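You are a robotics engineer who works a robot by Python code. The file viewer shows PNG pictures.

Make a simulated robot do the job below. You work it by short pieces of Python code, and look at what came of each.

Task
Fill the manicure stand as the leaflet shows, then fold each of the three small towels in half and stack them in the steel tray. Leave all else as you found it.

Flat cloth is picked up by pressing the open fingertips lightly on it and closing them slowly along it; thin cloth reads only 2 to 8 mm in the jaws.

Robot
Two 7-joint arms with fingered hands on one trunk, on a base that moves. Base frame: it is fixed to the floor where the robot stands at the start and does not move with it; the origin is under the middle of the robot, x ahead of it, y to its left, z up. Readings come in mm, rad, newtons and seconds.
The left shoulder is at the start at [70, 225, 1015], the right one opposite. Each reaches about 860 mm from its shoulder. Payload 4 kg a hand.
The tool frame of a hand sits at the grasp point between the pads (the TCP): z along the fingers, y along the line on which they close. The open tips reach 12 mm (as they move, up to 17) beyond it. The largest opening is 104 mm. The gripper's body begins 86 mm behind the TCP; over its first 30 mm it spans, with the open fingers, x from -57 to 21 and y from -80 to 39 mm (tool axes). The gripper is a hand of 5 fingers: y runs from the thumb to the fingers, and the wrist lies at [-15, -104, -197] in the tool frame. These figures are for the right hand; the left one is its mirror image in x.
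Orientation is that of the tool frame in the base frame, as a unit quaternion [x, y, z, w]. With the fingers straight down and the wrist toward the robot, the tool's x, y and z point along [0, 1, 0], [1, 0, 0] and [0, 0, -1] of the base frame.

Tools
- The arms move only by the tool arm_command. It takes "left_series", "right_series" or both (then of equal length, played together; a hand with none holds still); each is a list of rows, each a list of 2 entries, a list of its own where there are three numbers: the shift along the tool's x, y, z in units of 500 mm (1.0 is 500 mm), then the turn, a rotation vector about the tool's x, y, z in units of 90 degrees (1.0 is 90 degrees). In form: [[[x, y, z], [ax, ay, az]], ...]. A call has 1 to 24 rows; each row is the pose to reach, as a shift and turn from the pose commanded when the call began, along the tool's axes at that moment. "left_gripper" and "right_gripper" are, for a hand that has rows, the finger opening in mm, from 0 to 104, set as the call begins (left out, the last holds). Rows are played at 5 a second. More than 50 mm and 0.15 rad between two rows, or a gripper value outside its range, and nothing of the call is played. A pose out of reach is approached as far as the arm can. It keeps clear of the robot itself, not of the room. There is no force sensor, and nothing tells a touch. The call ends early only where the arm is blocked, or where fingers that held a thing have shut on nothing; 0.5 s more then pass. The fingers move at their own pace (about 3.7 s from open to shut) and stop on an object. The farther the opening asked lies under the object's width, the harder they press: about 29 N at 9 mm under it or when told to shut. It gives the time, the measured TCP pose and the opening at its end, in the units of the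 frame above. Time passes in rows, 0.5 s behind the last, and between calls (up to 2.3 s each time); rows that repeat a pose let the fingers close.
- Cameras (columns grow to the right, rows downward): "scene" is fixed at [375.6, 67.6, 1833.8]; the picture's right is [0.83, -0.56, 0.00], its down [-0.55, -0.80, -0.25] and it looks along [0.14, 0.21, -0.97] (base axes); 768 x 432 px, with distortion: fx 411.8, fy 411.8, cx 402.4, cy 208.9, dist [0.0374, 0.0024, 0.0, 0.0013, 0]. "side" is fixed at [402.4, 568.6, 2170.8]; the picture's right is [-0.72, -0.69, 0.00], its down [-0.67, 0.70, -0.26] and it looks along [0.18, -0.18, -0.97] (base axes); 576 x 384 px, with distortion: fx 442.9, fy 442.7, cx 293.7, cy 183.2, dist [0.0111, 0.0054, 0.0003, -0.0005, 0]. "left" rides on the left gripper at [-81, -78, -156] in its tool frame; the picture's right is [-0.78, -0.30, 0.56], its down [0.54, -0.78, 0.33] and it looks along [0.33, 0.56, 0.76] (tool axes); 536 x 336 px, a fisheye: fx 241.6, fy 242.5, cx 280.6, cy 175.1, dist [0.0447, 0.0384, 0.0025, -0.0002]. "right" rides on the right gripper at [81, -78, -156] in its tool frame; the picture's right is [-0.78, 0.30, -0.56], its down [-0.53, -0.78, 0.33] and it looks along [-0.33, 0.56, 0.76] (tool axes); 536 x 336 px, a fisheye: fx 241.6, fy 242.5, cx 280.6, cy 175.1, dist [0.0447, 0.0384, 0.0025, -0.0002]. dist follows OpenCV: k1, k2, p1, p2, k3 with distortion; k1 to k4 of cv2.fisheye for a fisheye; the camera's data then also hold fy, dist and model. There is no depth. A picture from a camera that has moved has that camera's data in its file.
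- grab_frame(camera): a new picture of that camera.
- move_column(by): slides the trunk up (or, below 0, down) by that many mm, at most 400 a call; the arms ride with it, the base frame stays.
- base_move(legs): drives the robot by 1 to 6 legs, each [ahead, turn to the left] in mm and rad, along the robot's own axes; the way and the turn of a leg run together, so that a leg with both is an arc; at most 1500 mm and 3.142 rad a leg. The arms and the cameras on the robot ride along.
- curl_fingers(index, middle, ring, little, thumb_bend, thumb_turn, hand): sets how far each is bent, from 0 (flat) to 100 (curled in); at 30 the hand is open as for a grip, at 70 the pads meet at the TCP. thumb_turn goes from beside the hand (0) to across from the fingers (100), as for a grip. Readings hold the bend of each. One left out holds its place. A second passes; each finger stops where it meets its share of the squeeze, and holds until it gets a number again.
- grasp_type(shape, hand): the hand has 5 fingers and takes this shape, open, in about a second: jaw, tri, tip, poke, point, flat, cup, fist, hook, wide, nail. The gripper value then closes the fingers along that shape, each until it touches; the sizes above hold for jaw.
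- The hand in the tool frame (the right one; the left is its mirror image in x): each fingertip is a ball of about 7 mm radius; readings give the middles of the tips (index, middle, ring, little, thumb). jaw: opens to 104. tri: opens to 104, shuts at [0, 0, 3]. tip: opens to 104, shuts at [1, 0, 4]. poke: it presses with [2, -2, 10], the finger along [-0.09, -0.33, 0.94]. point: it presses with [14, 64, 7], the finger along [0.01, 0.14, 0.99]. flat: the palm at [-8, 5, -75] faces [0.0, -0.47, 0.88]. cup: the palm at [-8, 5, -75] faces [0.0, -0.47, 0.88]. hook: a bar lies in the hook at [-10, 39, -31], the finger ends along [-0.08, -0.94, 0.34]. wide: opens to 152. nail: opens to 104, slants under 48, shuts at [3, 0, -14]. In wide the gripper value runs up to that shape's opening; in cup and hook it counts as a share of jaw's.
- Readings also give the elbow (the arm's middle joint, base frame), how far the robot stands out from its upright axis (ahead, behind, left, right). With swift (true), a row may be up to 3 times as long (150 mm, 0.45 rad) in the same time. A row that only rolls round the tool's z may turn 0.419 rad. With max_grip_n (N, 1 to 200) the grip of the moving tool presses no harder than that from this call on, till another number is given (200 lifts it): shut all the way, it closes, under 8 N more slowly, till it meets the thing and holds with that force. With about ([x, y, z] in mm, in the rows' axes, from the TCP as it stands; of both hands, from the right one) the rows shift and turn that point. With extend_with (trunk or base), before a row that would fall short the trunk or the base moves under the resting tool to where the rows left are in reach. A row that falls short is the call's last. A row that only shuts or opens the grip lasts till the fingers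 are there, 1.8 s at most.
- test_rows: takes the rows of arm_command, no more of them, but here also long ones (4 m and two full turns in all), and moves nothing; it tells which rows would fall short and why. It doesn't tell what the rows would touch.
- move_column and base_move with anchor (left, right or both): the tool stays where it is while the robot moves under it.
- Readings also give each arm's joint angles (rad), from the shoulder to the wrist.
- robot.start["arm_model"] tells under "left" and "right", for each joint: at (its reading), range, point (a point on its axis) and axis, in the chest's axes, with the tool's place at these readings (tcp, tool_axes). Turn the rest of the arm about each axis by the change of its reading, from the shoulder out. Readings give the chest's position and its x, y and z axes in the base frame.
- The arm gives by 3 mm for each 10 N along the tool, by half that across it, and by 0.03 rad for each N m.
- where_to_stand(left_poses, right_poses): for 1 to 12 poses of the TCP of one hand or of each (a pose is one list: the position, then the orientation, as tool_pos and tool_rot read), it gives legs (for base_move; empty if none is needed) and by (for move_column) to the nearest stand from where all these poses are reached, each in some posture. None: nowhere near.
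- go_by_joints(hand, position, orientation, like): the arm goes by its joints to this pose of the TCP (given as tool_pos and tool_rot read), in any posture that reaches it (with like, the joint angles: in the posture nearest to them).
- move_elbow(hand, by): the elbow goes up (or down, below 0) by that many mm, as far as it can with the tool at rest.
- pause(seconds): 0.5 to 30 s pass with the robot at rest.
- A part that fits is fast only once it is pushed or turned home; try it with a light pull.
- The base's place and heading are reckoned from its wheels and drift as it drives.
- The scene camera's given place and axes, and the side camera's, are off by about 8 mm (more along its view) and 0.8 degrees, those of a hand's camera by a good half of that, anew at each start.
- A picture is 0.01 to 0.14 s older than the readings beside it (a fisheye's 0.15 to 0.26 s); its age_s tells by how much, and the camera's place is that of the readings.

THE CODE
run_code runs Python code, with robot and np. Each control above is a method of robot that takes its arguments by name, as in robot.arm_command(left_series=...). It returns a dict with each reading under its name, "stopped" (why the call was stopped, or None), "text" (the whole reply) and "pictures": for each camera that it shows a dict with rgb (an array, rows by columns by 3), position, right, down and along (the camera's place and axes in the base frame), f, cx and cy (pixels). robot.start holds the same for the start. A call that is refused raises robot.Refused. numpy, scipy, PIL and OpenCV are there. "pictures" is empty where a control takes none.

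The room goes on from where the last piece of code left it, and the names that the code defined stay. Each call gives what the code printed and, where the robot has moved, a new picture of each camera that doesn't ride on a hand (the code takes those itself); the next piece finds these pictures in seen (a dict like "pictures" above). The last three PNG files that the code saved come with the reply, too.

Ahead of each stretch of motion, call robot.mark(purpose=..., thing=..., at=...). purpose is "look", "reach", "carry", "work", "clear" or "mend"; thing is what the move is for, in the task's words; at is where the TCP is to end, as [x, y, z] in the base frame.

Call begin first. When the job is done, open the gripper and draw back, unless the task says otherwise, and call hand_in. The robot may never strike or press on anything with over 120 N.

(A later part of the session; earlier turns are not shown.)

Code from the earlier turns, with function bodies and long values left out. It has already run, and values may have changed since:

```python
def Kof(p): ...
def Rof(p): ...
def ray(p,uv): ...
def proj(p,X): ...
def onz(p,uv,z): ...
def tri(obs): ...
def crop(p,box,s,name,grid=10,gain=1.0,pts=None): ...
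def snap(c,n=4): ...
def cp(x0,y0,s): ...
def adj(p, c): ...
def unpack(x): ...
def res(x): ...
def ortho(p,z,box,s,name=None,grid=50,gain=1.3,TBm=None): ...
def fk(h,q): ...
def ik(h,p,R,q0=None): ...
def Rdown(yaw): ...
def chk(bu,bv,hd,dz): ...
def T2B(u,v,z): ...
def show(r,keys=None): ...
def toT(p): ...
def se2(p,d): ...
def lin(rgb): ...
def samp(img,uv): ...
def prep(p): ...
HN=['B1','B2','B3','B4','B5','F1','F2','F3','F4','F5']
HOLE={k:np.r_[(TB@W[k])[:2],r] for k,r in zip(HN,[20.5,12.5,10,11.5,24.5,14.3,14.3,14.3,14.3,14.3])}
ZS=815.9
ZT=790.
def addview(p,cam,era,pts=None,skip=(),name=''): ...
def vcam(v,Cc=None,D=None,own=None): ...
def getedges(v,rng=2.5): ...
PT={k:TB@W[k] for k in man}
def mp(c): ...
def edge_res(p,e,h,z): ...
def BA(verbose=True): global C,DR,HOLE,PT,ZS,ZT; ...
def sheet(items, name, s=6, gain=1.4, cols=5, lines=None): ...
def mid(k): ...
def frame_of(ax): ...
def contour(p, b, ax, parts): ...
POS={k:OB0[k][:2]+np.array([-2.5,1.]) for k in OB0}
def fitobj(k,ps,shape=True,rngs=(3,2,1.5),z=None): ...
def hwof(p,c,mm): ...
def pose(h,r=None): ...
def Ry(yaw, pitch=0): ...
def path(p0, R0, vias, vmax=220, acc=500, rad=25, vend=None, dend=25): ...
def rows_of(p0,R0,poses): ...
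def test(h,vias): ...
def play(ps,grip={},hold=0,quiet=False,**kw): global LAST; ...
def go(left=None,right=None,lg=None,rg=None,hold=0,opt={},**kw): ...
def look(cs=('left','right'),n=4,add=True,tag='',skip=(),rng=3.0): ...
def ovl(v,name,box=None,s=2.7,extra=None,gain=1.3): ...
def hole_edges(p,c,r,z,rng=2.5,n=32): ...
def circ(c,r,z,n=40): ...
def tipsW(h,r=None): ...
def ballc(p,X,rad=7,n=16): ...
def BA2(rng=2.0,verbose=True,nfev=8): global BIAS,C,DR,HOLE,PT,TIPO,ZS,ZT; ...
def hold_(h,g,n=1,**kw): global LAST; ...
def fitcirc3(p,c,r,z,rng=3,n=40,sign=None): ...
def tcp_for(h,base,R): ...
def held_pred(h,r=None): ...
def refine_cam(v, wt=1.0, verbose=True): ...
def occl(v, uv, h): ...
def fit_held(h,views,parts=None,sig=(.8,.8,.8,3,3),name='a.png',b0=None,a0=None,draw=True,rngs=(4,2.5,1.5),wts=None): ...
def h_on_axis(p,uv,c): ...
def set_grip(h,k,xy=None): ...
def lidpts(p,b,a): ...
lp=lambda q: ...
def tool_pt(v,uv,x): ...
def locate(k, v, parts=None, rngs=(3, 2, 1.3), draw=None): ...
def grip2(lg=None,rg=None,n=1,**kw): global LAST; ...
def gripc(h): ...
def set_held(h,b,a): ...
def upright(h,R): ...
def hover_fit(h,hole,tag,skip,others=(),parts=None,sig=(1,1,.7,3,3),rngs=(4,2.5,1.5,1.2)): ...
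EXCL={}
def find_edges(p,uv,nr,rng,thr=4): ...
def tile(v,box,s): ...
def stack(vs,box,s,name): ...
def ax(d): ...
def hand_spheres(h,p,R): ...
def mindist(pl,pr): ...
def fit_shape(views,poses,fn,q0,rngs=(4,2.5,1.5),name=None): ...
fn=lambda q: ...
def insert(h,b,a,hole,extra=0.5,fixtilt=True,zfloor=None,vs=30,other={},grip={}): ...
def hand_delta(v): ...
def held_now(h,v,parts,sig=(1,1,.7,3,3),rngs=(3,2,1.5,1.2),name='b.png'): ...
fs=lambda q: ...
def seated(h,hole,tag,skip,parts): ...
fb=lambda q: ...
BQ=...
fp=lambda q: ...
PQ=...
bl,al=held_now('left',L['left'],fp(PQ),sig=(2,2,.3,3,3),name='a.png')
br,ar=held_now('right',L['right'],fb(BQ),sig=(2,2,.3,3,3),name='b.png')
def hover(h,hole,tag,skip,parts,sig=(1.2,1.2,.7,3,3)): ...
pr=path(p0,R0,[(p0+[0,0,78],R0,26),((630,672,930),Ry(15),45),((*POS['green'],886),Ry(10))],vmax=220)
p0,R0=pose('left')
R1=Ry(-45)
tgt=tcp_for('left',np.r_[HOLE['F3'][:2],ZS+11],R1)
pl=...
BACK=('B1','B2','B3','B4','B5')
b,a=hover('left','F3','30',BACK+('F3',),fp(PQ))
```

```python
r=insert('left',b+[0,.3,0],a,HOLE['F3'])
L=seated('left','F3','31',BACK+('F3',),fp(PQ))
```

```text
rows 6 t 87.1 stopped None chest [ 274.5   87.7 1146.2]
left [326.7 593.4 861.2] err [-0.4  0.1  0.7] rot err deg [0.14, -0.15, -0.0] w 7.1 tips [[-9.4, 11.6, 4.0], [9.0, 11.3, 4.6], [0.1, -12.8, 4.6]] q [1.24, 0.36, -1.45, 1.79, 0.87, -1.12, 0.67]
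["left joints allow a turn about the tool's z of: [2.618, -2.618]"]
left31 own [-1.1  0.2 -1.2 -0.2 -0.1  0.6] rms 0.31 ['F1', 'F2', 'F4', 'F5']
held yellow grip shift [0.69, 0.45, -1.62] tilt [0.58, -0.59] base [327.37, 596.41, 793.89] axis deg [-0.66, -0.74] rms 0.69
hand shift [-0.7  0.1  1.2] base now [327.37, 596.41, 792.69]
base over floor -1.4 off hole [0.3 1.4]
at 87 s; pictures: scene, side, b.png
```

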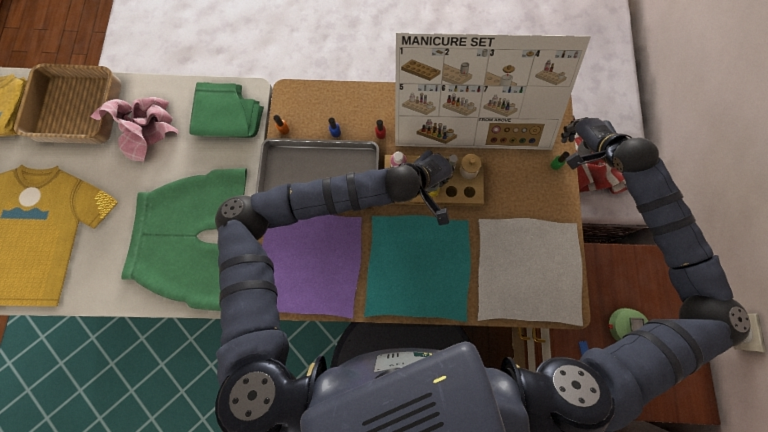

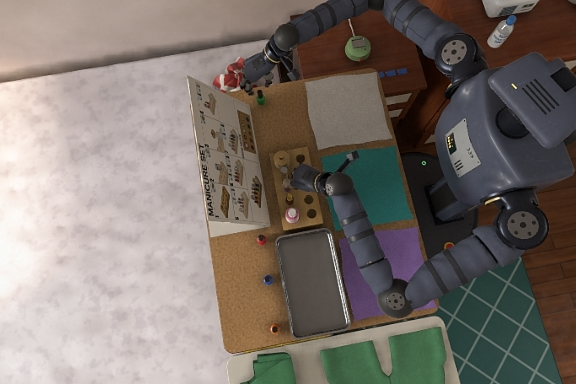

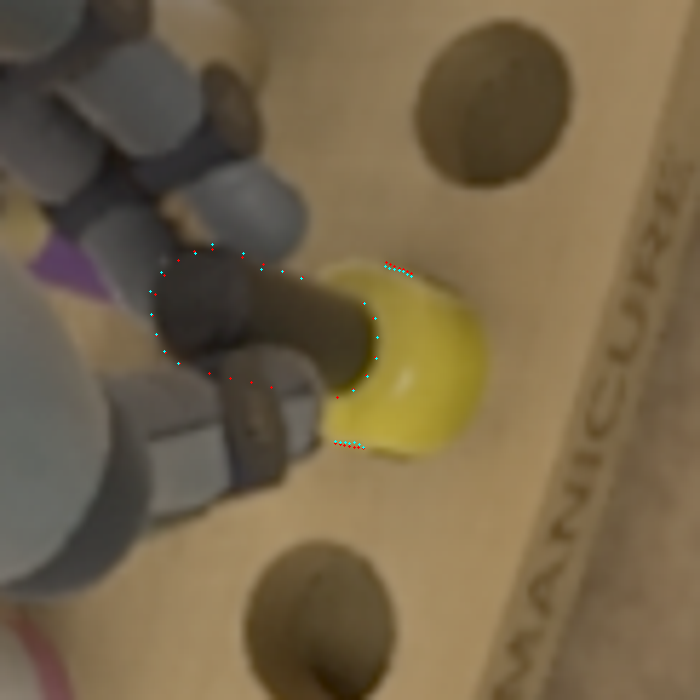

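```python
robot.mark(purpose='clear',thing='yellow nail polish',at=T2B(327,590,912).tolist())
r=grip2(lg=22)
def reach_cap(k,yaw,vias,tag):
    R=Ry(yaw); tgt=np.r_[POS[k],ZT+66.5]-R[:,1]*.8
    robot.mark(purpose='reach',thing=k+' nail polish',at=T2B(*tgt).tolist())
    r=go(left=vias+[(tgt+[0,0,62],R,30),(tgt,R)],lg=30,opt=dict(vmax=225,vend=70,dend=25))
    L=look(['left'],tag=tag,skip=HN,add=False,n=6)
    xy,t2=locate(k,L['left'],parts=fp(PQ),rngs=(4,3,2,1.3)); sheet([t2],'a.png',s=600,gain=1.3); return xy
p0,R0=pose('left')
# the fingers widen only once they are above the row: first the lift with the opening as it is
R=Ry(-15); tgt=np.r_[POS['orange'],ZT+66.5]-R[:,1]*.8
robot.mark(purpose='reach',thing='orange nail polish',at=T2B(*tgt).tolist())
r=go(left=[(p0+[0,-3,55],R0,25),((190,600,918),Ry(-35),70),(tgt+[0,0,62],R,40),(tgt+[0,0,32],R)],opt=dict(vmax=230))
L=look(['left'],tag='32',skip=HN,add=False,n=6)
xy,t2=locate('orange',L['left'],parts=fp(PQ),rngs=(4,3,2,1.3)); sheet([t2],'a.png',s=600,gain=1.3)
```

```text
grip t 88.6 None left [326.7 593.3 861.2] w 23.9 tips [[-8.8, 17.7, 4.1], [9.4, 18.6, 3.9], [-0.1, -19.5, 3.1]]
rows 16 t 92.2 stopped None chest [ 273.9   87.5 1145.2]
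left [-79.8 767.9 882.9] err [-1.3 -1.6  1.9] rot err deg [-0.06, 0.34, 0.34] w 23.9 tips [[-8.8, 17.7, 4.1], [9.4, 18.6, 3.9], [-0.1, -19.5, 3.1]] q [1.25, 0.87, -1.25, 1.23, 1.32, -0.93, 0.07]
["left joints allow a turn about the tool's z of: [0.873, -2.094]"]
orange seen at [-77.75, 768.7] shift [0.54, -1.6] n 42 / 49 med 0.48
at 92 s; pictures: scene, side, a.png
```

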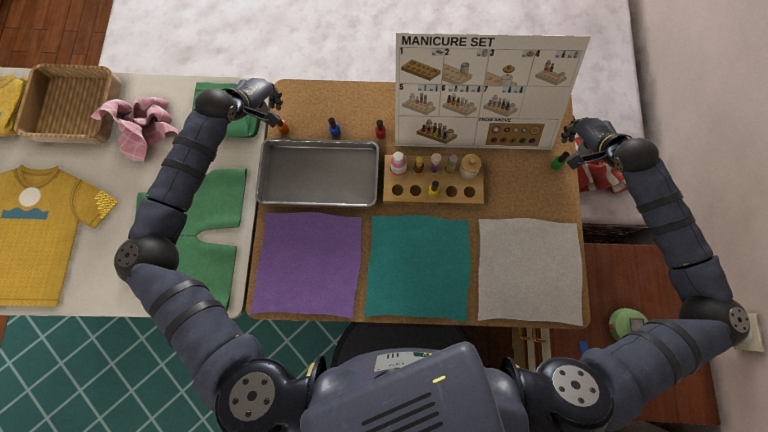

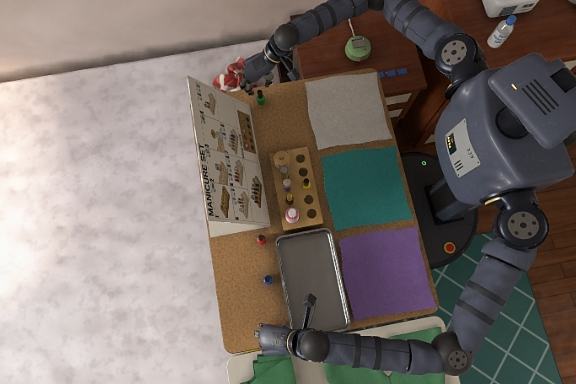

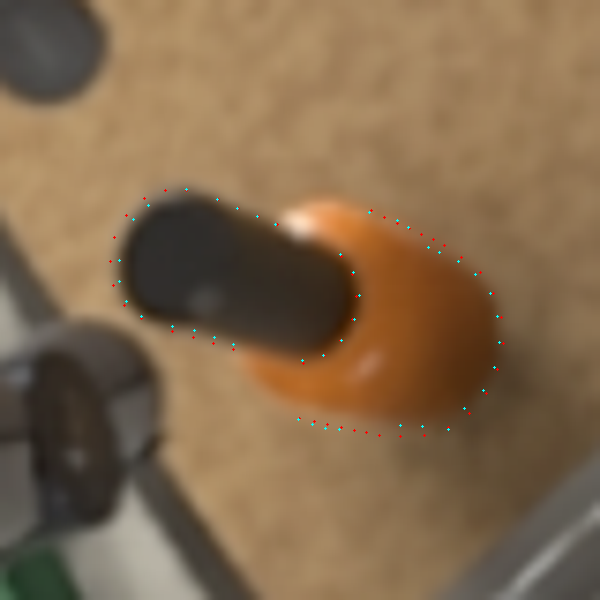

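```python
PQ2=PQ.copy(); PQ2[0]=13.7; PQ2[1]=7.9
def pick(h,k,R,tag,q=PQ2,g=30):
    tgt=np.r_[POS[k],ZT+66.5]-R[:,1]*.8
    r=go(**{h:[(tgt,R)],h[0]+'g':g},opt=dict(vmax=70,acc=250))
    L=look([h],tag=tag,skip=HN,add=False,n=4)
    xy,t2=locate(k,L[h],parts=fp(q),rngs=(3,2,1.3)); sheet([t2],'a.png',s=500,gain=1.3)
    assert np.linalg.norm(xy-POS[k])<3.5
    grip2(**{h[0]+'g':0},max_grip_n=6)
    L=look([h],tag=tag+'b',skip=HN,add=False,n=8); set_grip(h,k)
    b,a=held_now(h,L[h],fp(q),sig=(2,2,.3,3,3),name='b.png',rngs=(4,3,2,1.5)); set_held(h,b,a); print(gripc(h)[0]-(b+a*63))
pick('left','orange',Ry(-15),'33')
```

```text
rows 4 t 93.5 stopped None chest [ 274.2   87.6 1145.2]
left [-77.8 769.7 849. ] err [ 0.7  0.2 -0. ] rot err deg [0.11, 0.02, -0.17] w 31.0 tips [[-9.0, 21.3, 4.1], [9.2, 21.1, 3.1], [-0.2, -23.4, 3.6]] q [1.19, 0.85, -1.24, 1.18, 1.32, -0.86, 0.03]
["left joints allow a turn about the tool's z of: [0.873, -2.094]"]
orange seen at [-77.62, 770.02] shift [0.67, -0.28] n 47 / 49 med 0.29
grip t 95.2 None left [-77.5 769.6 849.4] w 10.2 tips [[-8.9, 10.9, 4.3], [9.2, 11.0, 3.6], [0.0, -13.7, 2.4]]
held orange grip shift [0.82, -0.08, -0.03] tilt [-0.74, -0.18] base [-77.26, 769.4, 782.48] axis deg [-0.18, 0.74] rms 0.62
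hand shift [ 0.  0. -0.] base now [-77.26, 769.4, 782.48]
[-0.2 -0.2  0.4]
at 95 s; pictures: scene, side, a.png, b.png
```

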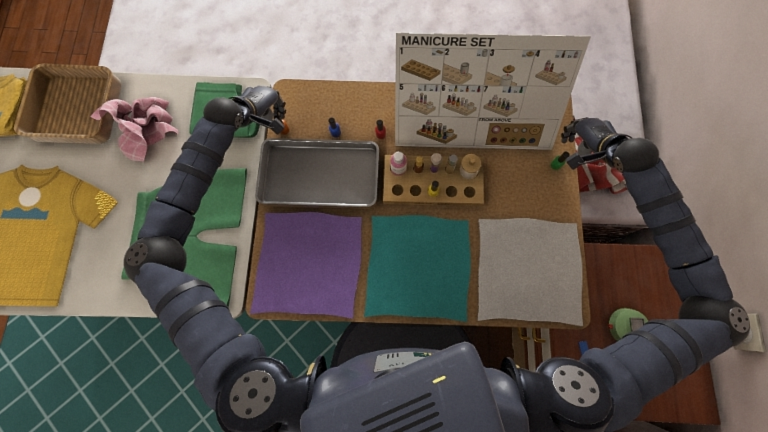

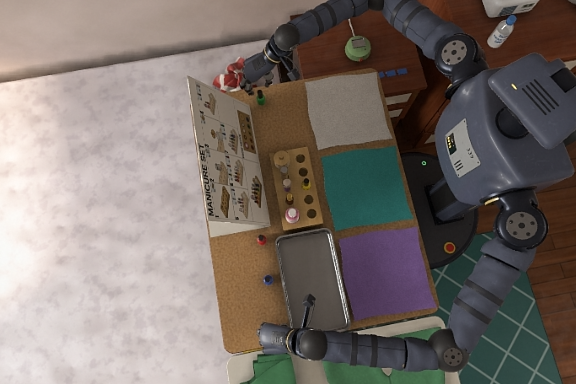

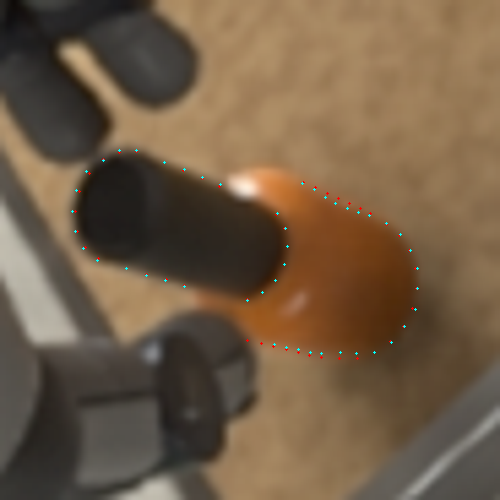

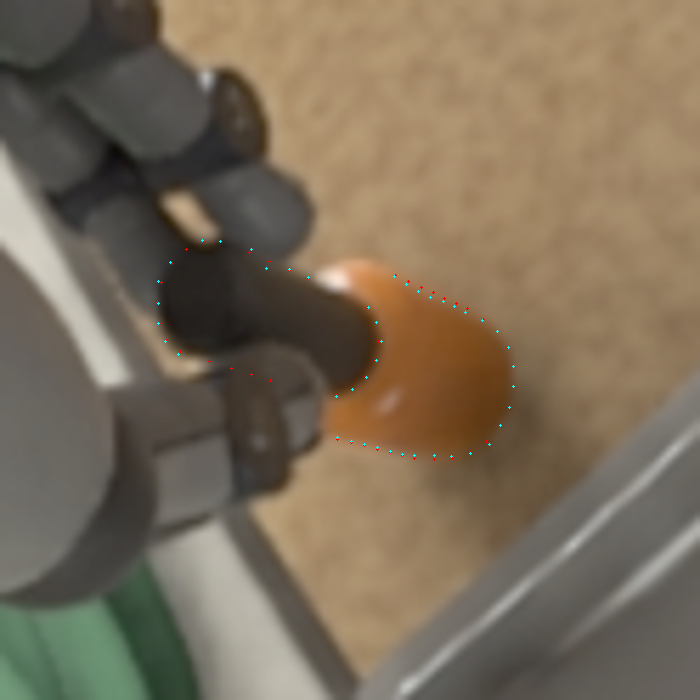

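```python
def carry(h,hole,vias,R1,thing):
    p0,R0=pose(h); tgt=tcp_for(h,np.r_[HOLE[hole][:2],ZS+11],R1)
    robot.mark(purpose='carry',thing=thing,at=T2B(*(tgt-[0,0,28])).tolist())
    return go(**{h:[(p0+[0,0,62],R0,28)]+vias+[(tgt+[0,0,24],R1,20),(tgt,R1)]},hold=1,opt=dict(vmax=215,vend=45,dend=8))
r=carry('left','F2',[((175,590,915),Ry(-40),70)],Ry(-45),'orange nail polish')
b,a=hover('left','F2','34',BACK+('F3','F2'),fp(PQ2))
```

```text
rows 17 t 99.1 stopped None chest [ 274.2   87.7 1145.2]
left [281.4 596.2 887.8] err [ 0.4  0.4 -1. ] rot err deg [-0.1, 0.12, -0.09] w 9.9 tips [[-8.9, 10.9, 4.3], [9.7, 10.0, 4.1], [0.0, -13.7, 2.4]] q [1.25, 0.5, -1.38, 1.88, 0.97, -1.12, 0.6]
["left joints allow a turn about the tool's z of: [3.142, -2.618]"]
left34 own [ 0.   0.4 -0.2 -0.3  0.5  0.5] rms 0.29 ['F1', 'F4', 'F5']
held orange grip shift [-0.53, -0.24, 0.08] tilt [-1.62, -0.2] base [280.44, 593.35, 820.9] axis deg [0.31, 2.47] rms 0.52
hand shift [-0.4 -0.4 -0.1] base now [280.44, 593.35, 821.01]
to hole [0.54, 2.13] above stand 10.1 finger centre - seen [0.8, 0.2, -0.0]
at 99 s; pictures: scene, side, b.png, a.png
```

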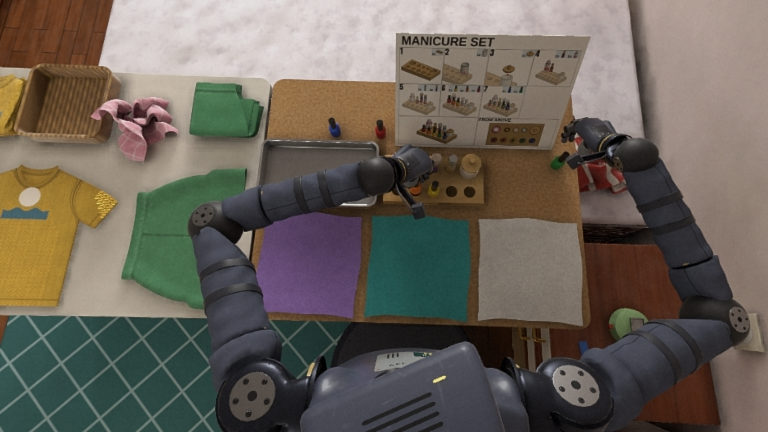

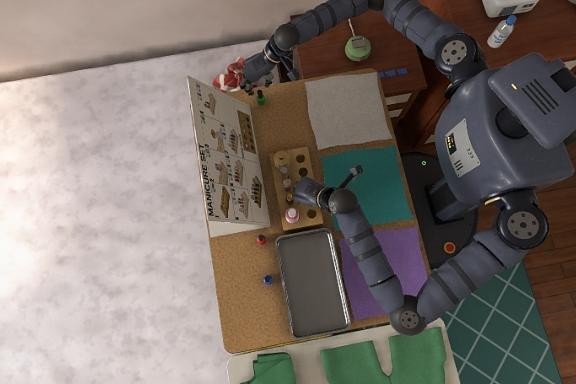

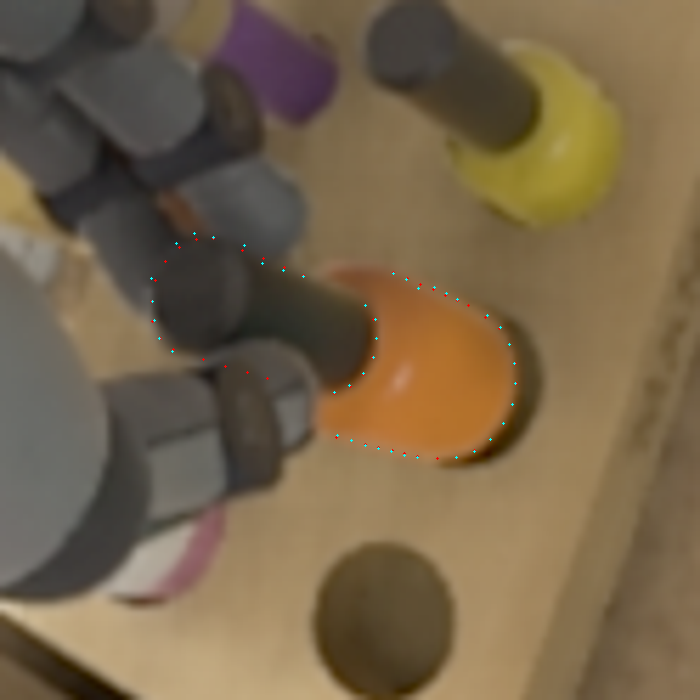

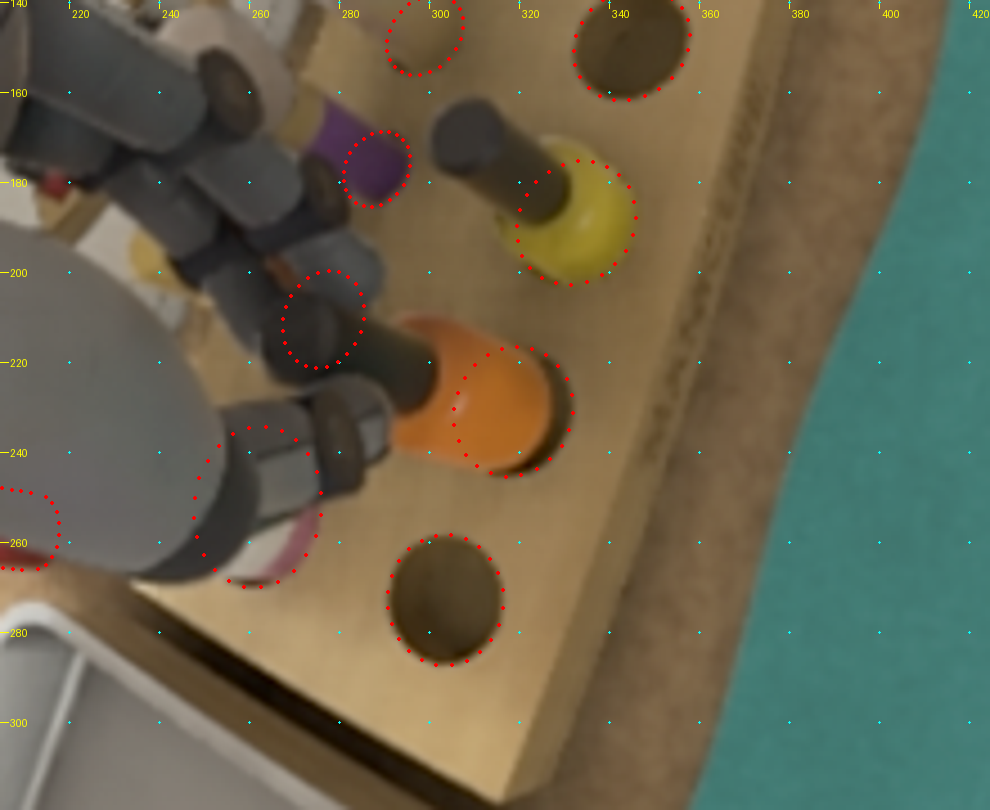

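```python
r=insert('left',b+[0,.7,0],ax([.3,1.7]),HOLE['F2'])
L=seated('left','F2','35',BACK+('F3','F2'),fp(PQ2))
```

```text
rows 6 t 100.8 stopped None chest [ 274.2   87.4 1146.5]
left [281.2 595.8 860.9] err [-0.4  0.2  0.5] rot err deg [-0.13, -0.18, -0.0] w 9.9 tips [[-9.6, 10.8, 3.6], [9.7, 10.0, 4.1], [0.0, -13.7, 2.4]] q [1.21, 0.51, -1.43, 1.88, 0.88, -1.06, 0.62]
["left joints allow a turn about the tool's z of: [3.316, -2.443]"]
left35 own [-0.2  0.3 -0.7 -0.2  0.5  0.6] rms 0.33 ['F1', 'F4', 'F5']
held orange grip shift [0.4, -0.05, 0.57] tilt [-0.07, -0.06] base [280.78, 594.89, 794.95] axis deg [-0.18, 0.25] rms 0.53
hand shift [-0.4 -0.4  0.3] base now [280.78, 594.89, 794.65]
base over floor 0.6 off hole [-0.2 -0.6]
at 101 s; pictures: scene, side, b.png
```

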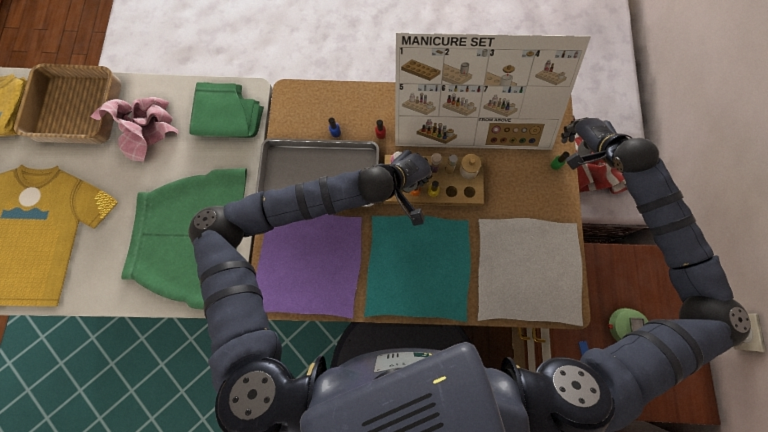

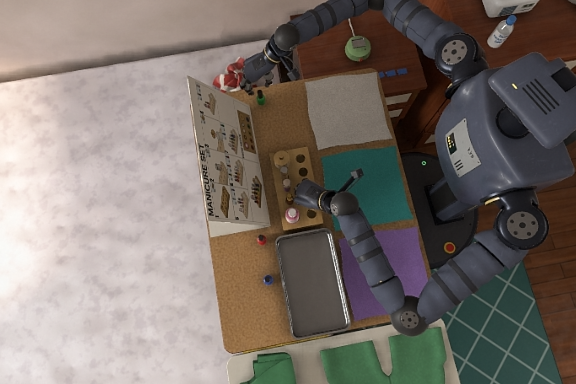

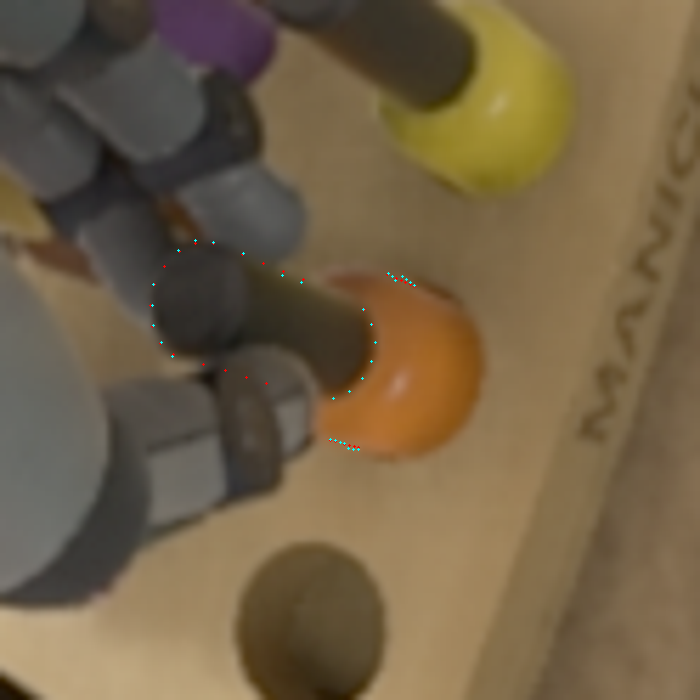

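```python
print(PT['lfBL'],PT['lfTL'])
robot.mark(purpose='clear',thing='orange nail polish',at=T2B(281,593,925).tolist())
r=grip2(lg=22)
p0,R0=pose('left'); R=Ry(0); tgt=np.r_[POS['red'],ZT+66.5]-R[:,1]*.8
robot.mark(purpose='reach',thing='red nail polish',at=T2B(*tgt).tolist())
r=go(left=[(p0+[0,-2,68],R0,24),(tgt+[0,-12,78],R,35),(tgt+[0,0,32],R)],opt=dict(vmax=210))
L=look(['left'],tag='36',skip=HN,add=False,n=4)
xy,t2=locate('red',L['left'],parts=fp(PQ2),rngs=(4,3,2,1.3)); assert np.linalg.norm(xy-POS['red'])<4
pick('left','red',R,'37')
```

```text
[227.2 730.4 787.1] [ 227.9  879.1 1046.1]
grip t 102.3 None left [281.1 595.9 860. ] w 22.0 tips [[-9.0, 17.9, 4.5], [8.8, 18.1, 4.5], [0.0, -19.0, 3.3]]
rows 14 t 105.5 stopped None chest [ 274.3   87.7 1145.2]
left [185.7 761.6 881.5] err [-0.4 -0.4  0.5] rot err deg [-0.1, 0.33, -0.14] w 22.0 tips [[-9.0, 17.9, 4.5], [8.8, 18.1, 4.5], [0.0, -19.0, 3.3]] q [1.3, 0.4, -1.36, 1.37, 0.78, -1.24, 1.0]
["left joints allow a turn about the tool's z of: [1.571, -1.396]"]
red seen at [188.43, 761.62] shift [2.39, -1.17] n 49 / 49 med 0.31
rows 4 t 107.1 stopped None chest [ 274.1   87.7 1145.2]
left [186.5 761.6 850. ] err [ 0.5 -0.4  1. ] rot err deg [0.03, -0.11, 0.33] w 28.8 tips [[-8.9, 22.1, 4.3], [9.3, 21.8, 3.8], [0.8, -22.4, 3.8]] q [1.25, 0.39, -1.37, 1.34, 0.73, -1.2, 1.03]
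["left joints allow a turn about the tool's z of: [1.571, -1.396]"]
red seen at [187.39, 761.6] shift [1.35, -1.2] n 48 / 49 med 0.3
grip t 108.8 None left [186.7 761.6 850.3] w 7.8 tips [[-8.8, 10.3, 5.0], [9.5, 12.1, 3.3], [0.6, -14.1, 3.3]]
held red grip shift [-0.15, -0.28, -0.04] tilt [-1.01, -0.04] base [185.93, 761.39, 782.48] axis deg [-0.04, 1.01] rms 0.68
hand shift [0. 0. 0.] base now [185.93, 761.39, 782.48]
[-0.6 -0.7  1.3]
at 109 s; pictures: scene, side, a.png, b.png
```

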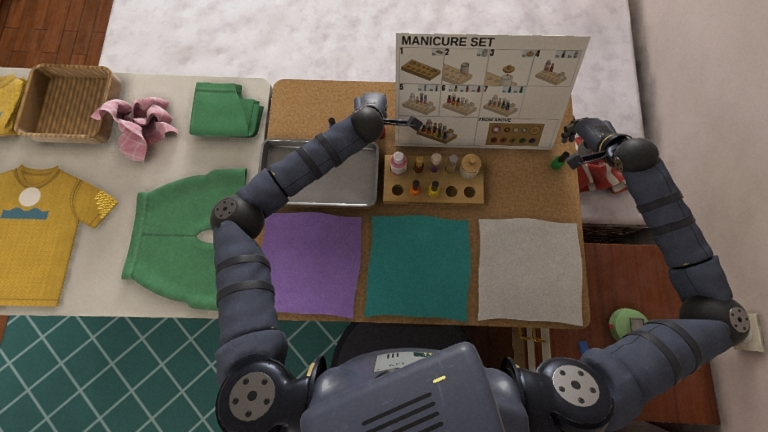

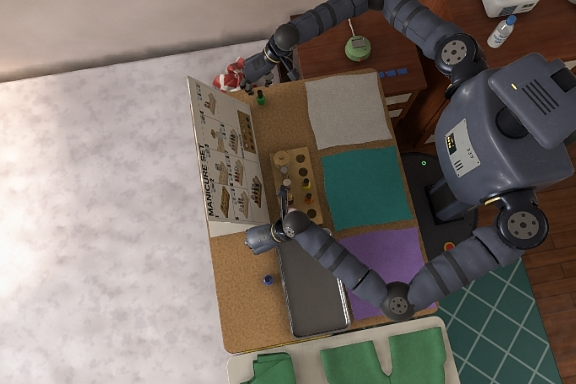

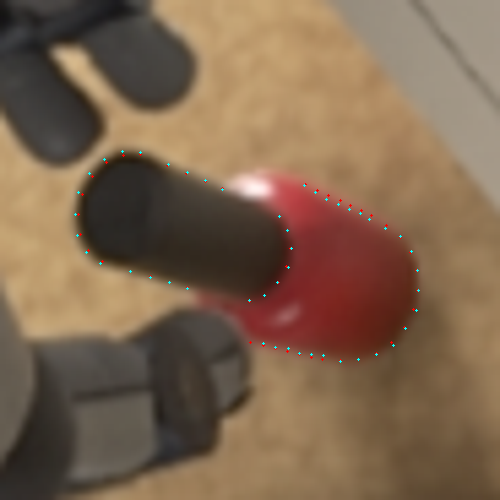

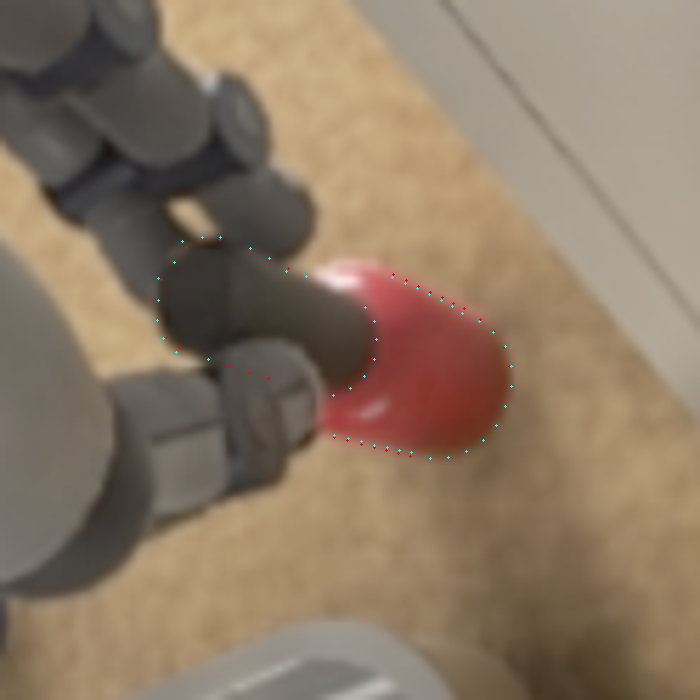

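```python
r=carry('left','F1',[((168,610,915),Ry(-35),55)],Ry(-45),'red nail polish')
b,a=hover('left','F1','38',BACK+('F3','F2','F1'),fp(PQ2))
```

```text
rows 15 t 112.0 stopped None chest [ 274.2   87.8 1145.6]
left [235.7 595.5 888.7] err [-0.  -0.1 -1. ] rot err deg [0.32, -0.26, -0.01] w 5.9 tips [[-8.8, 10.3, 5.0], [9.2, 11.0, 4.1], [0.3, -13.2, 3.2]] q [1.25, 0.64, -1.38, 1.94, 1.02, -1.07, 0.54]
["left joints allow a turn about the tool's z of: [3.316, -2.443]"]
left38 own [-0.3 -0.3 -0.5  0.6  0.1 -0.2] rms 0.28 ['F4', 'F5']
held red grip shift [-0.17, -0.03, 0.05] tilt [0.06, 0.57] base [234.8, 596.39, 821.53] axis deg [1.03, 0.29] rms 0.65
hand shift [ 0.3 -0.   0.6] base now [234.8, 596.39, 820.94]
to hole [0.12, -0.38] above stand 10.1 finger centre - seen [-0.3, -0.5, 0.0]
at 112 s; pictures: scene, side, b.png, a.png
```

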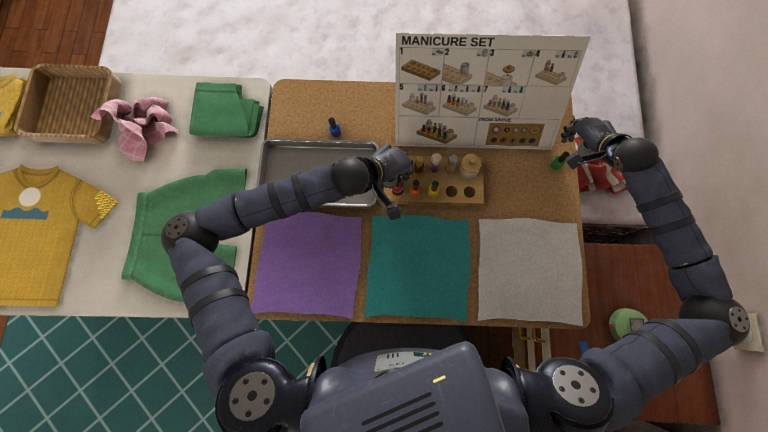

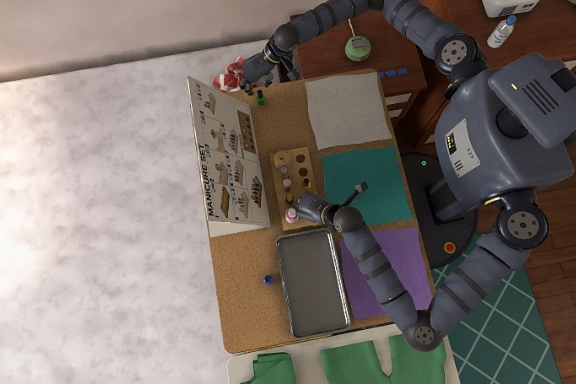

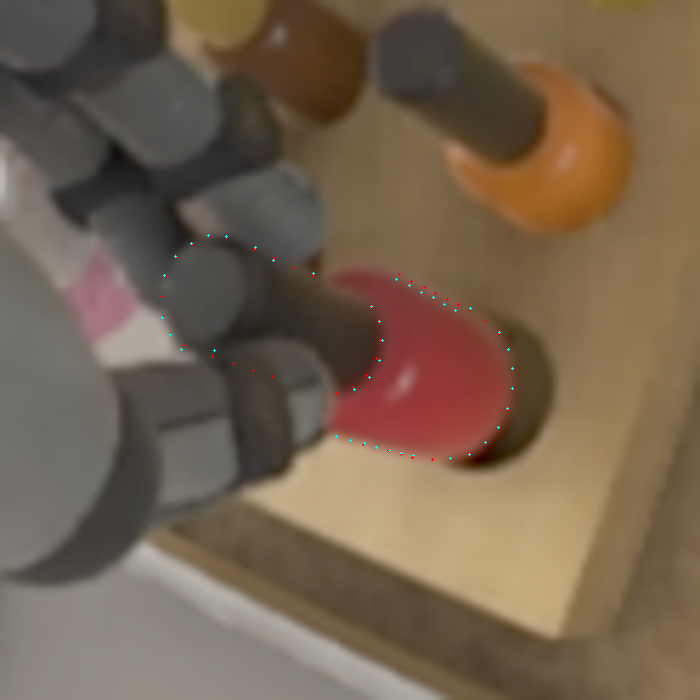

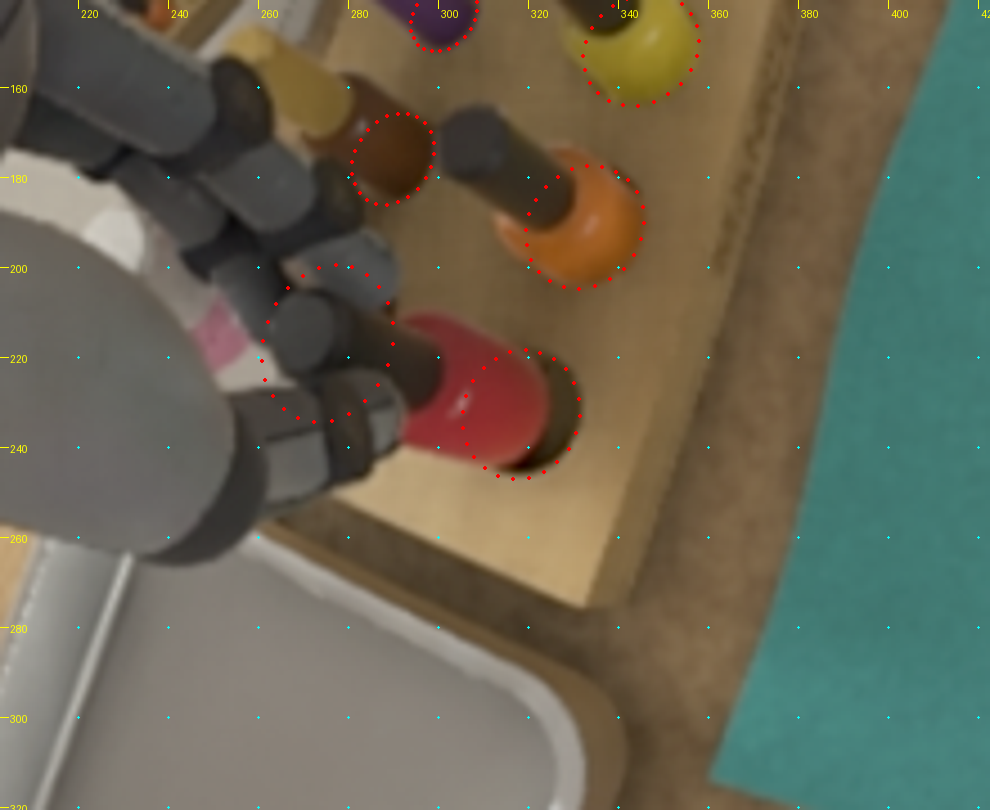

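```python
r=insert('left',b+[-.3,.3,0],a,HOLE['F1'])
L=seated('left','F1','39',BACK+('F3','F2','F1'),fp(PQ2))
```

```text
rows 6 t 113.5 stopped None chest [ 273.9   87.3 1145.7]
left [234.8 594.5 862.5] err [-0.1  0.   1.1] rot err deg [-0.24, 0.22, -0.0] w 5.9 tips [[-8.8, 10.3, 5.0], [9.2, 11.0, 4.1], [0.3, -13.2, 3.2]] q [1.19, 0.65, -1.4, 1.93, 0.96, -1.02, 0.53]
["left joints allow a turn about the tool's z of: [3.316, -2.443]"]
left39 own [ 0.1  0.5  0.3 -0.5  0.1  0.3] rms 0.25 ['F4', 'F5']
held red grip shift [0.08, -0.14, -0.62] tilt [-0.75, -0.02] base [234.09, 594.67, 793.74] axis deg [0.27, 1.02] rms 0.56
hand shift [-0.5 -0.1 -0.4] base now [234.09, 594.67, 794.12]
base over floor 0.0 off hole [-0.8 -1.3]
at 114 s; pictures: scene, side, b.png
```

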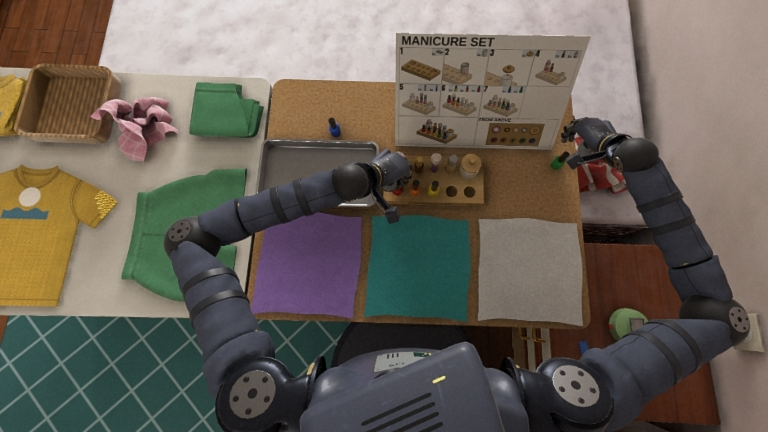

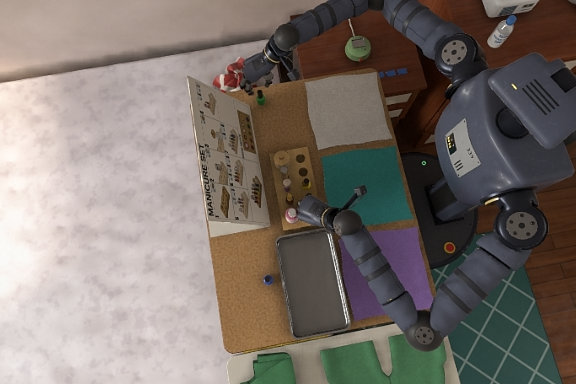

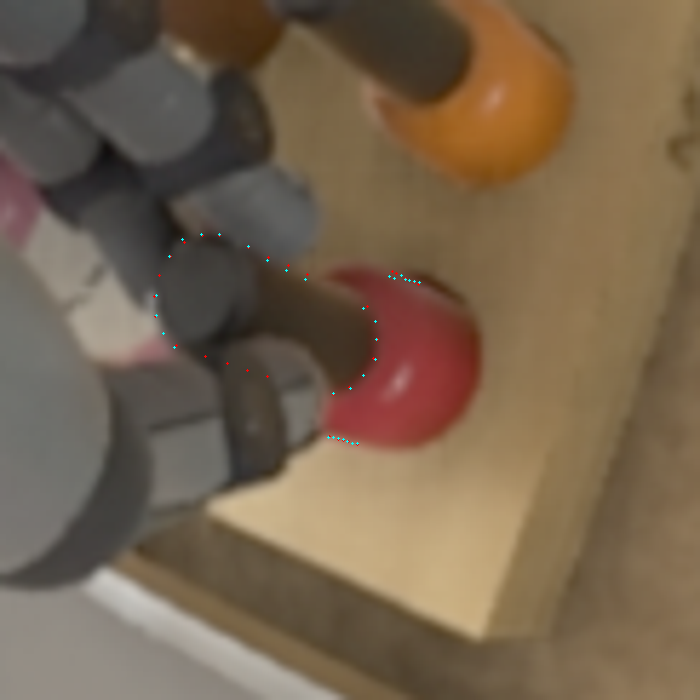

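```python
robot.mark(purpose='clear',thing='red nail polish',at=T2B(235,592,920).tolist())
r=grip2(lg=22)
p0,R0=pose('left'); R=Ry(-15); tgt=np.r_[POS['blue'],ZT+66.5]-R[:,1]*.8
robot.mark(purpose='reach',thing='blue nail polish (left hand) and green nail polish (right hand)',at=T2B(*tgt).tolist())
r=go(left=[(p0+[0,-2,62],R0,24),(tgt+[8,-8,72],R,35),(tgt+[0,0,32],R)],opt=dict(vmax=215))
L=look(['left','right'],tag='40',skip=HN,add=False,n=4)
xy,t2=locate('blue',L['left'],parts=fp(PQ2),rngs=(4,3,2,1.3)); assert np.linalg.norm(xy-POS['blue'])<4
xg,t1=locate('green',L['right'],parts=fp(PQ2),rngs=(4,3,2,1.3)); assert np.linalg.norm(xg-POS['green'])<4
POS['green']=(POS['green']+xg)/2
Rr=Ry(10); tg2=np.r_[POS['green'],ZT+66.5]-Rr[:,1]*1.2
r=go(left=[(tgt,R)],right=[(tg2,Rr)],lg=30,rg=30,opt=dict(vmax=70,acc=250))
L=look(['left','right'],tag='41',skip=HN,add=False,n=4)
xy,t2=locate('blue',L['left'],parts=fp(PQ2)); xg,t1=locate('green',L['right'],parts=fp(PQ2)); sheet([t2,t1],'a.png',s=500,gain=1.3)
assert np.linalg.norm(xy-POS['blue'])<3.5 and np.linalg.norm(xg-POS['green'])<3.5
grip2(0,0,max_grip_n=6)
L=look(['left','right'],tag='42',skip=HN,add=False,n=8)
for h,k,nm in (('left','blue','b.png'),('right','green','c.png')):
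    set_grip(h,k); b,a=held_now(h,L[h],fp(PQ2),sig=(2,2,.3,3,3),name=nm,rngs=(4,3,2,1.5)); set_held(h,b,a); print(gripc(h)[0]-(b+a*63))
```

```text
grip t 115.0 None left [234.8 594.3 861.5] w 21.7 tips [[-7.3, 18.6, 3.9], [8.8, 18.2, 3.8], [1.2, -19.8, 3.5]]
rows 13 t 118.1 stopped None chest [ 273.8   87.6 1145.3]
left [ 62.1 765.4 880.8] err [-0.3  0.  -0.2] rot err deg [0.34, 0.06, -0.17] w 21.4 tips [[-7.3, 18.6, 3.9], [8.8, 18.2, 3.8], [1.2, -19.8, 3.5]] q [1.28, 0.7, -1.31, 1.39, 1.07, -0.99, 0.46]
["left joints allow a turn about the tool's z of: [1.222, -2.094]"]
blue seen at [64.08, 765.03] shift [1.56, -1.13] n 49 / 49 med 0.2
green seen at [654.83, 681.41] shift [0.51, -0.27] n 49 / 49 med 0.19
rows 4 t 119.3 stopped None chest [ 274.    87.6 1145.3]
left [ 62.6 765.3 849.3] err [ 0.3 -0.1  0.3] rot err deg [-0.05, -0.36, -0.17] w 27.6 tips [[-7.5, 22.2, 4.3], [8.7, 22.2, 3.1], [0.1, -22.2, 3.0]] q [1.22, 0.68, -1.32, 1.35, 1.05, -0.94, 0.46]
right [654.7 680.7 848.8] err [-0.1  0.4 -0.2] rot err deg [0.08, 0.41, -0.15] w 32.2 tips [[9.4, 23.4, 4.0], [-9.0, 23.2, 2.9], [-0.5, -22.8, 3.4]] q [0.84, 1.13, -0.9, 1.61, 1.12, -0.95, 0.27]
["left joints allow a turn about the tool's z of: [1.222, -1.92]", "right joints allow a turn about the tool's z of: [3.142, -1.745]"]
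blue seen at [64.42, 763.7] shift [1.9, -2.46] n 48 / 49 med 0.19
green seen at [654.55, 681.72] shift [-0.03, 0.18] n 47 / 49 med 0.22
grip t 121.4 None left [ 62.3 765.4 849.2] w 9.0 tips [[-8.9, 13.6, 4.3], [9.2, 13.4, 3.8], [0.2, -12.3, 2.7]]
grip t 121.4 None right [654.7 680.2 848.8] w 9.6 tips [[9.2, 10.7, 4.1], [-8.6, 11.9, 4.1], [0.5, -13.9, 3.4]]
held blue grip shift [1.27, 1.8, -0.02] tilt [-0.69, 0.22] base [63.55, 767.2, 782.5] axis deg [0.22, 0.69] rms 0.51
hand shift [-0.  0.  0.] base now [63.55, 767.2, 782.5]
[-0.9 -0.5  0.2]
held green grip shift [1.35, 0.53, -0.03] tilt [0.21, 1.25] base [654.55, 682.31, 782.49] axis deg [1.25, -0.21] rms 0.61
hand shift [ 0. -0.  0.] base now [654.55, 682.31, 782.49]
[-0.9 -1.5 -0.2]
at 121 s; pictures: scene, side, a.png, b.png, c.png
```

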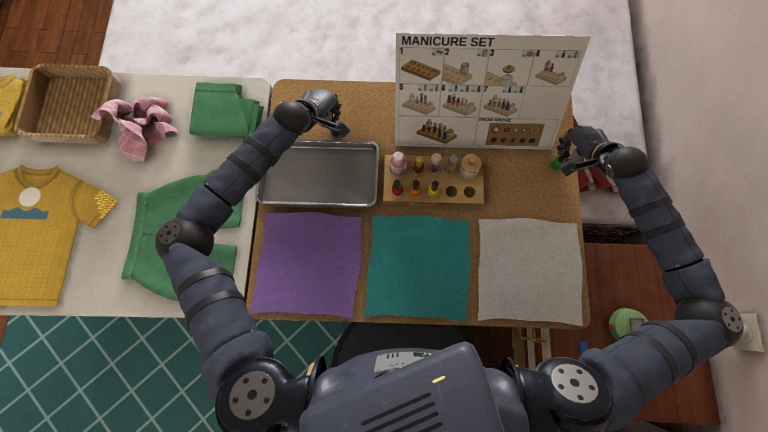

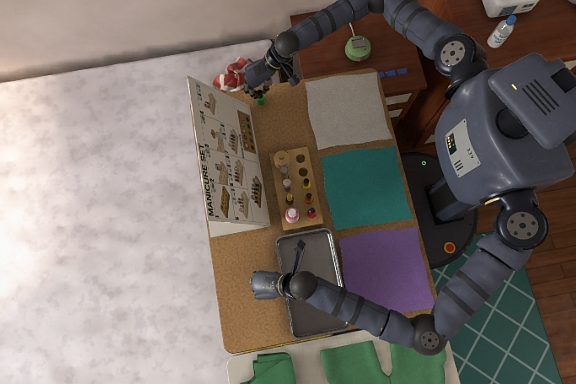

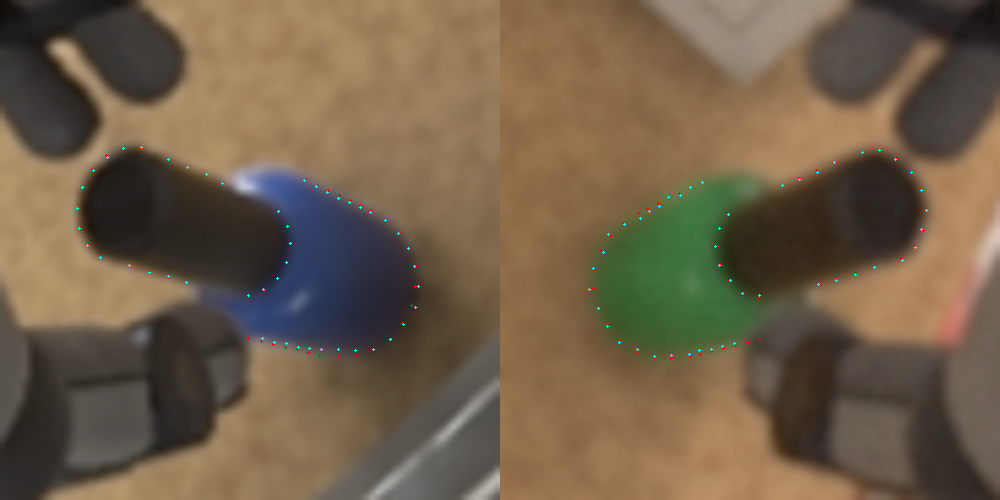

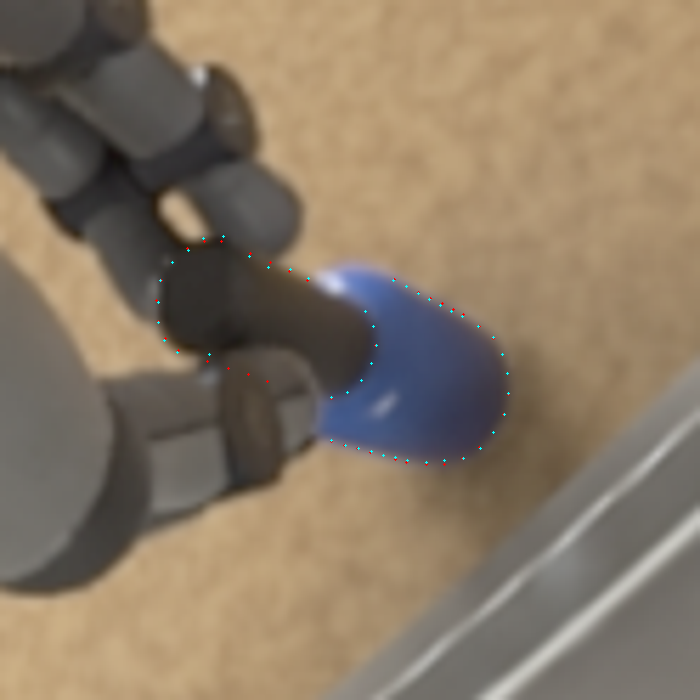

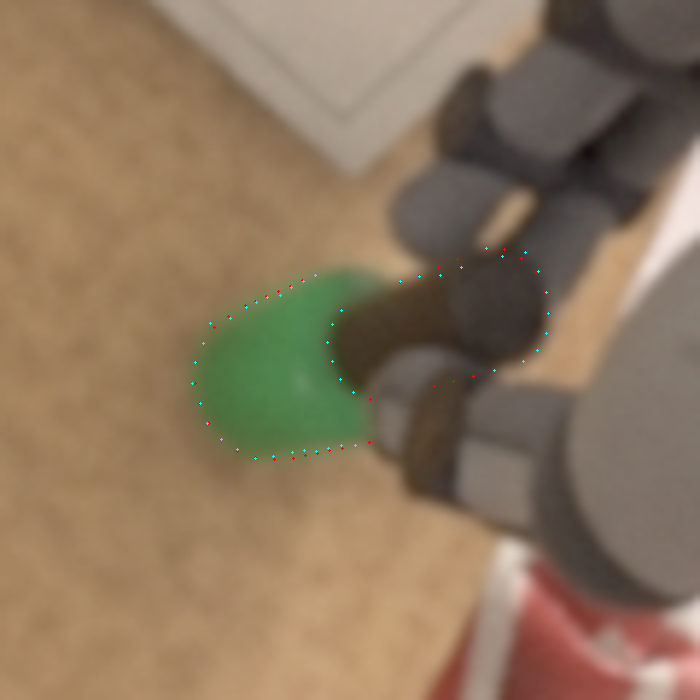

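```python
p0,R0=pose('left'); R1=Ry(-45); tgt=tcp_for('left',np.r_[HOLE['F5'][:2],ZS+11],R1)
robot.mark(purpose='carry',thing='blue nail polish',at=T2B(*(tgt-[0,0,28])).tolist())
pl=path(p0,R0,[(p0+[0,0,128],R0,70),(np.r_[tgt[:2],975],R1,48),(tgt,R1)],vmax=225,vend=45,dend=8)
print([ (p.round().tolist()) for p,R in pl], mindist(pl,[pose('right')]).min())
r=play({'left':pl},hold=1)
b,a=hover('left','F5','43',BACK+('F3','F2','F1','F5'),fp(PQ2))
```

```text
[[62.0, 765.0, 860.0], [62.0, 765.0, 890.0], [64.0, 764.0, 930.0], [75.0, 759.0, 958.0], [97.0, 749.0, 973.0], [129.0, 733.0, 977.0], [165.0, 716.0, 977.0], [200.0, 698.0, 976.0], [236.0, 681.0, 976.0], [272.0, 664.0, 976.0], [307.0, 646.0, 976.0], [343.0, 629.0, 975.0], [378.0, 612.0, 975.0], [403.0, 600.0, 967.0], [416.0, 594.0, 946.0], [418.0, 593.0, 914.0], [418.0, 593.0, 896.0], [418.0, 593.0, 889.0]] 103
rows 19 t 125.5 stopped None chest [ 273.9   87.8 1146.4]
left [418.3 594.7 888.1] err [ 0.8  1.9 -0.5] rot err deg [-0.12, -0.1, 0.32] w 8.7 tips [[-8.9, 13.6, 4.3], [9.1, 11.6, 3.7], [0.2, -12.3, 2.7]] q [1.32, 0.11, -1.47, 1.59, 0.9, -1.14, 0.75]
["left joints allow a turn about the tool's z of: [1.745, -1.396]"]
left43 own [-0.  -0.2 -0.   0.1 -0.   0. ] rms 0.32 ['F4']
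held blue grip shift [-0.09, 0.08, -0.21] tilt [-1.12, 0.87] base [419.22, 594.7, 821.31] axis deg [1.58, 1.5] rms 0.64
hand shift [0.2 0.1 0.1] base now [419.22, 594.7, 821.22]
to hole [-0.02, -0.72] above stand 10.3 finger centre - seen [-0.6, -1.2, 0.0]
at 126 s; pictures: scene, side, b.png, a.png
```

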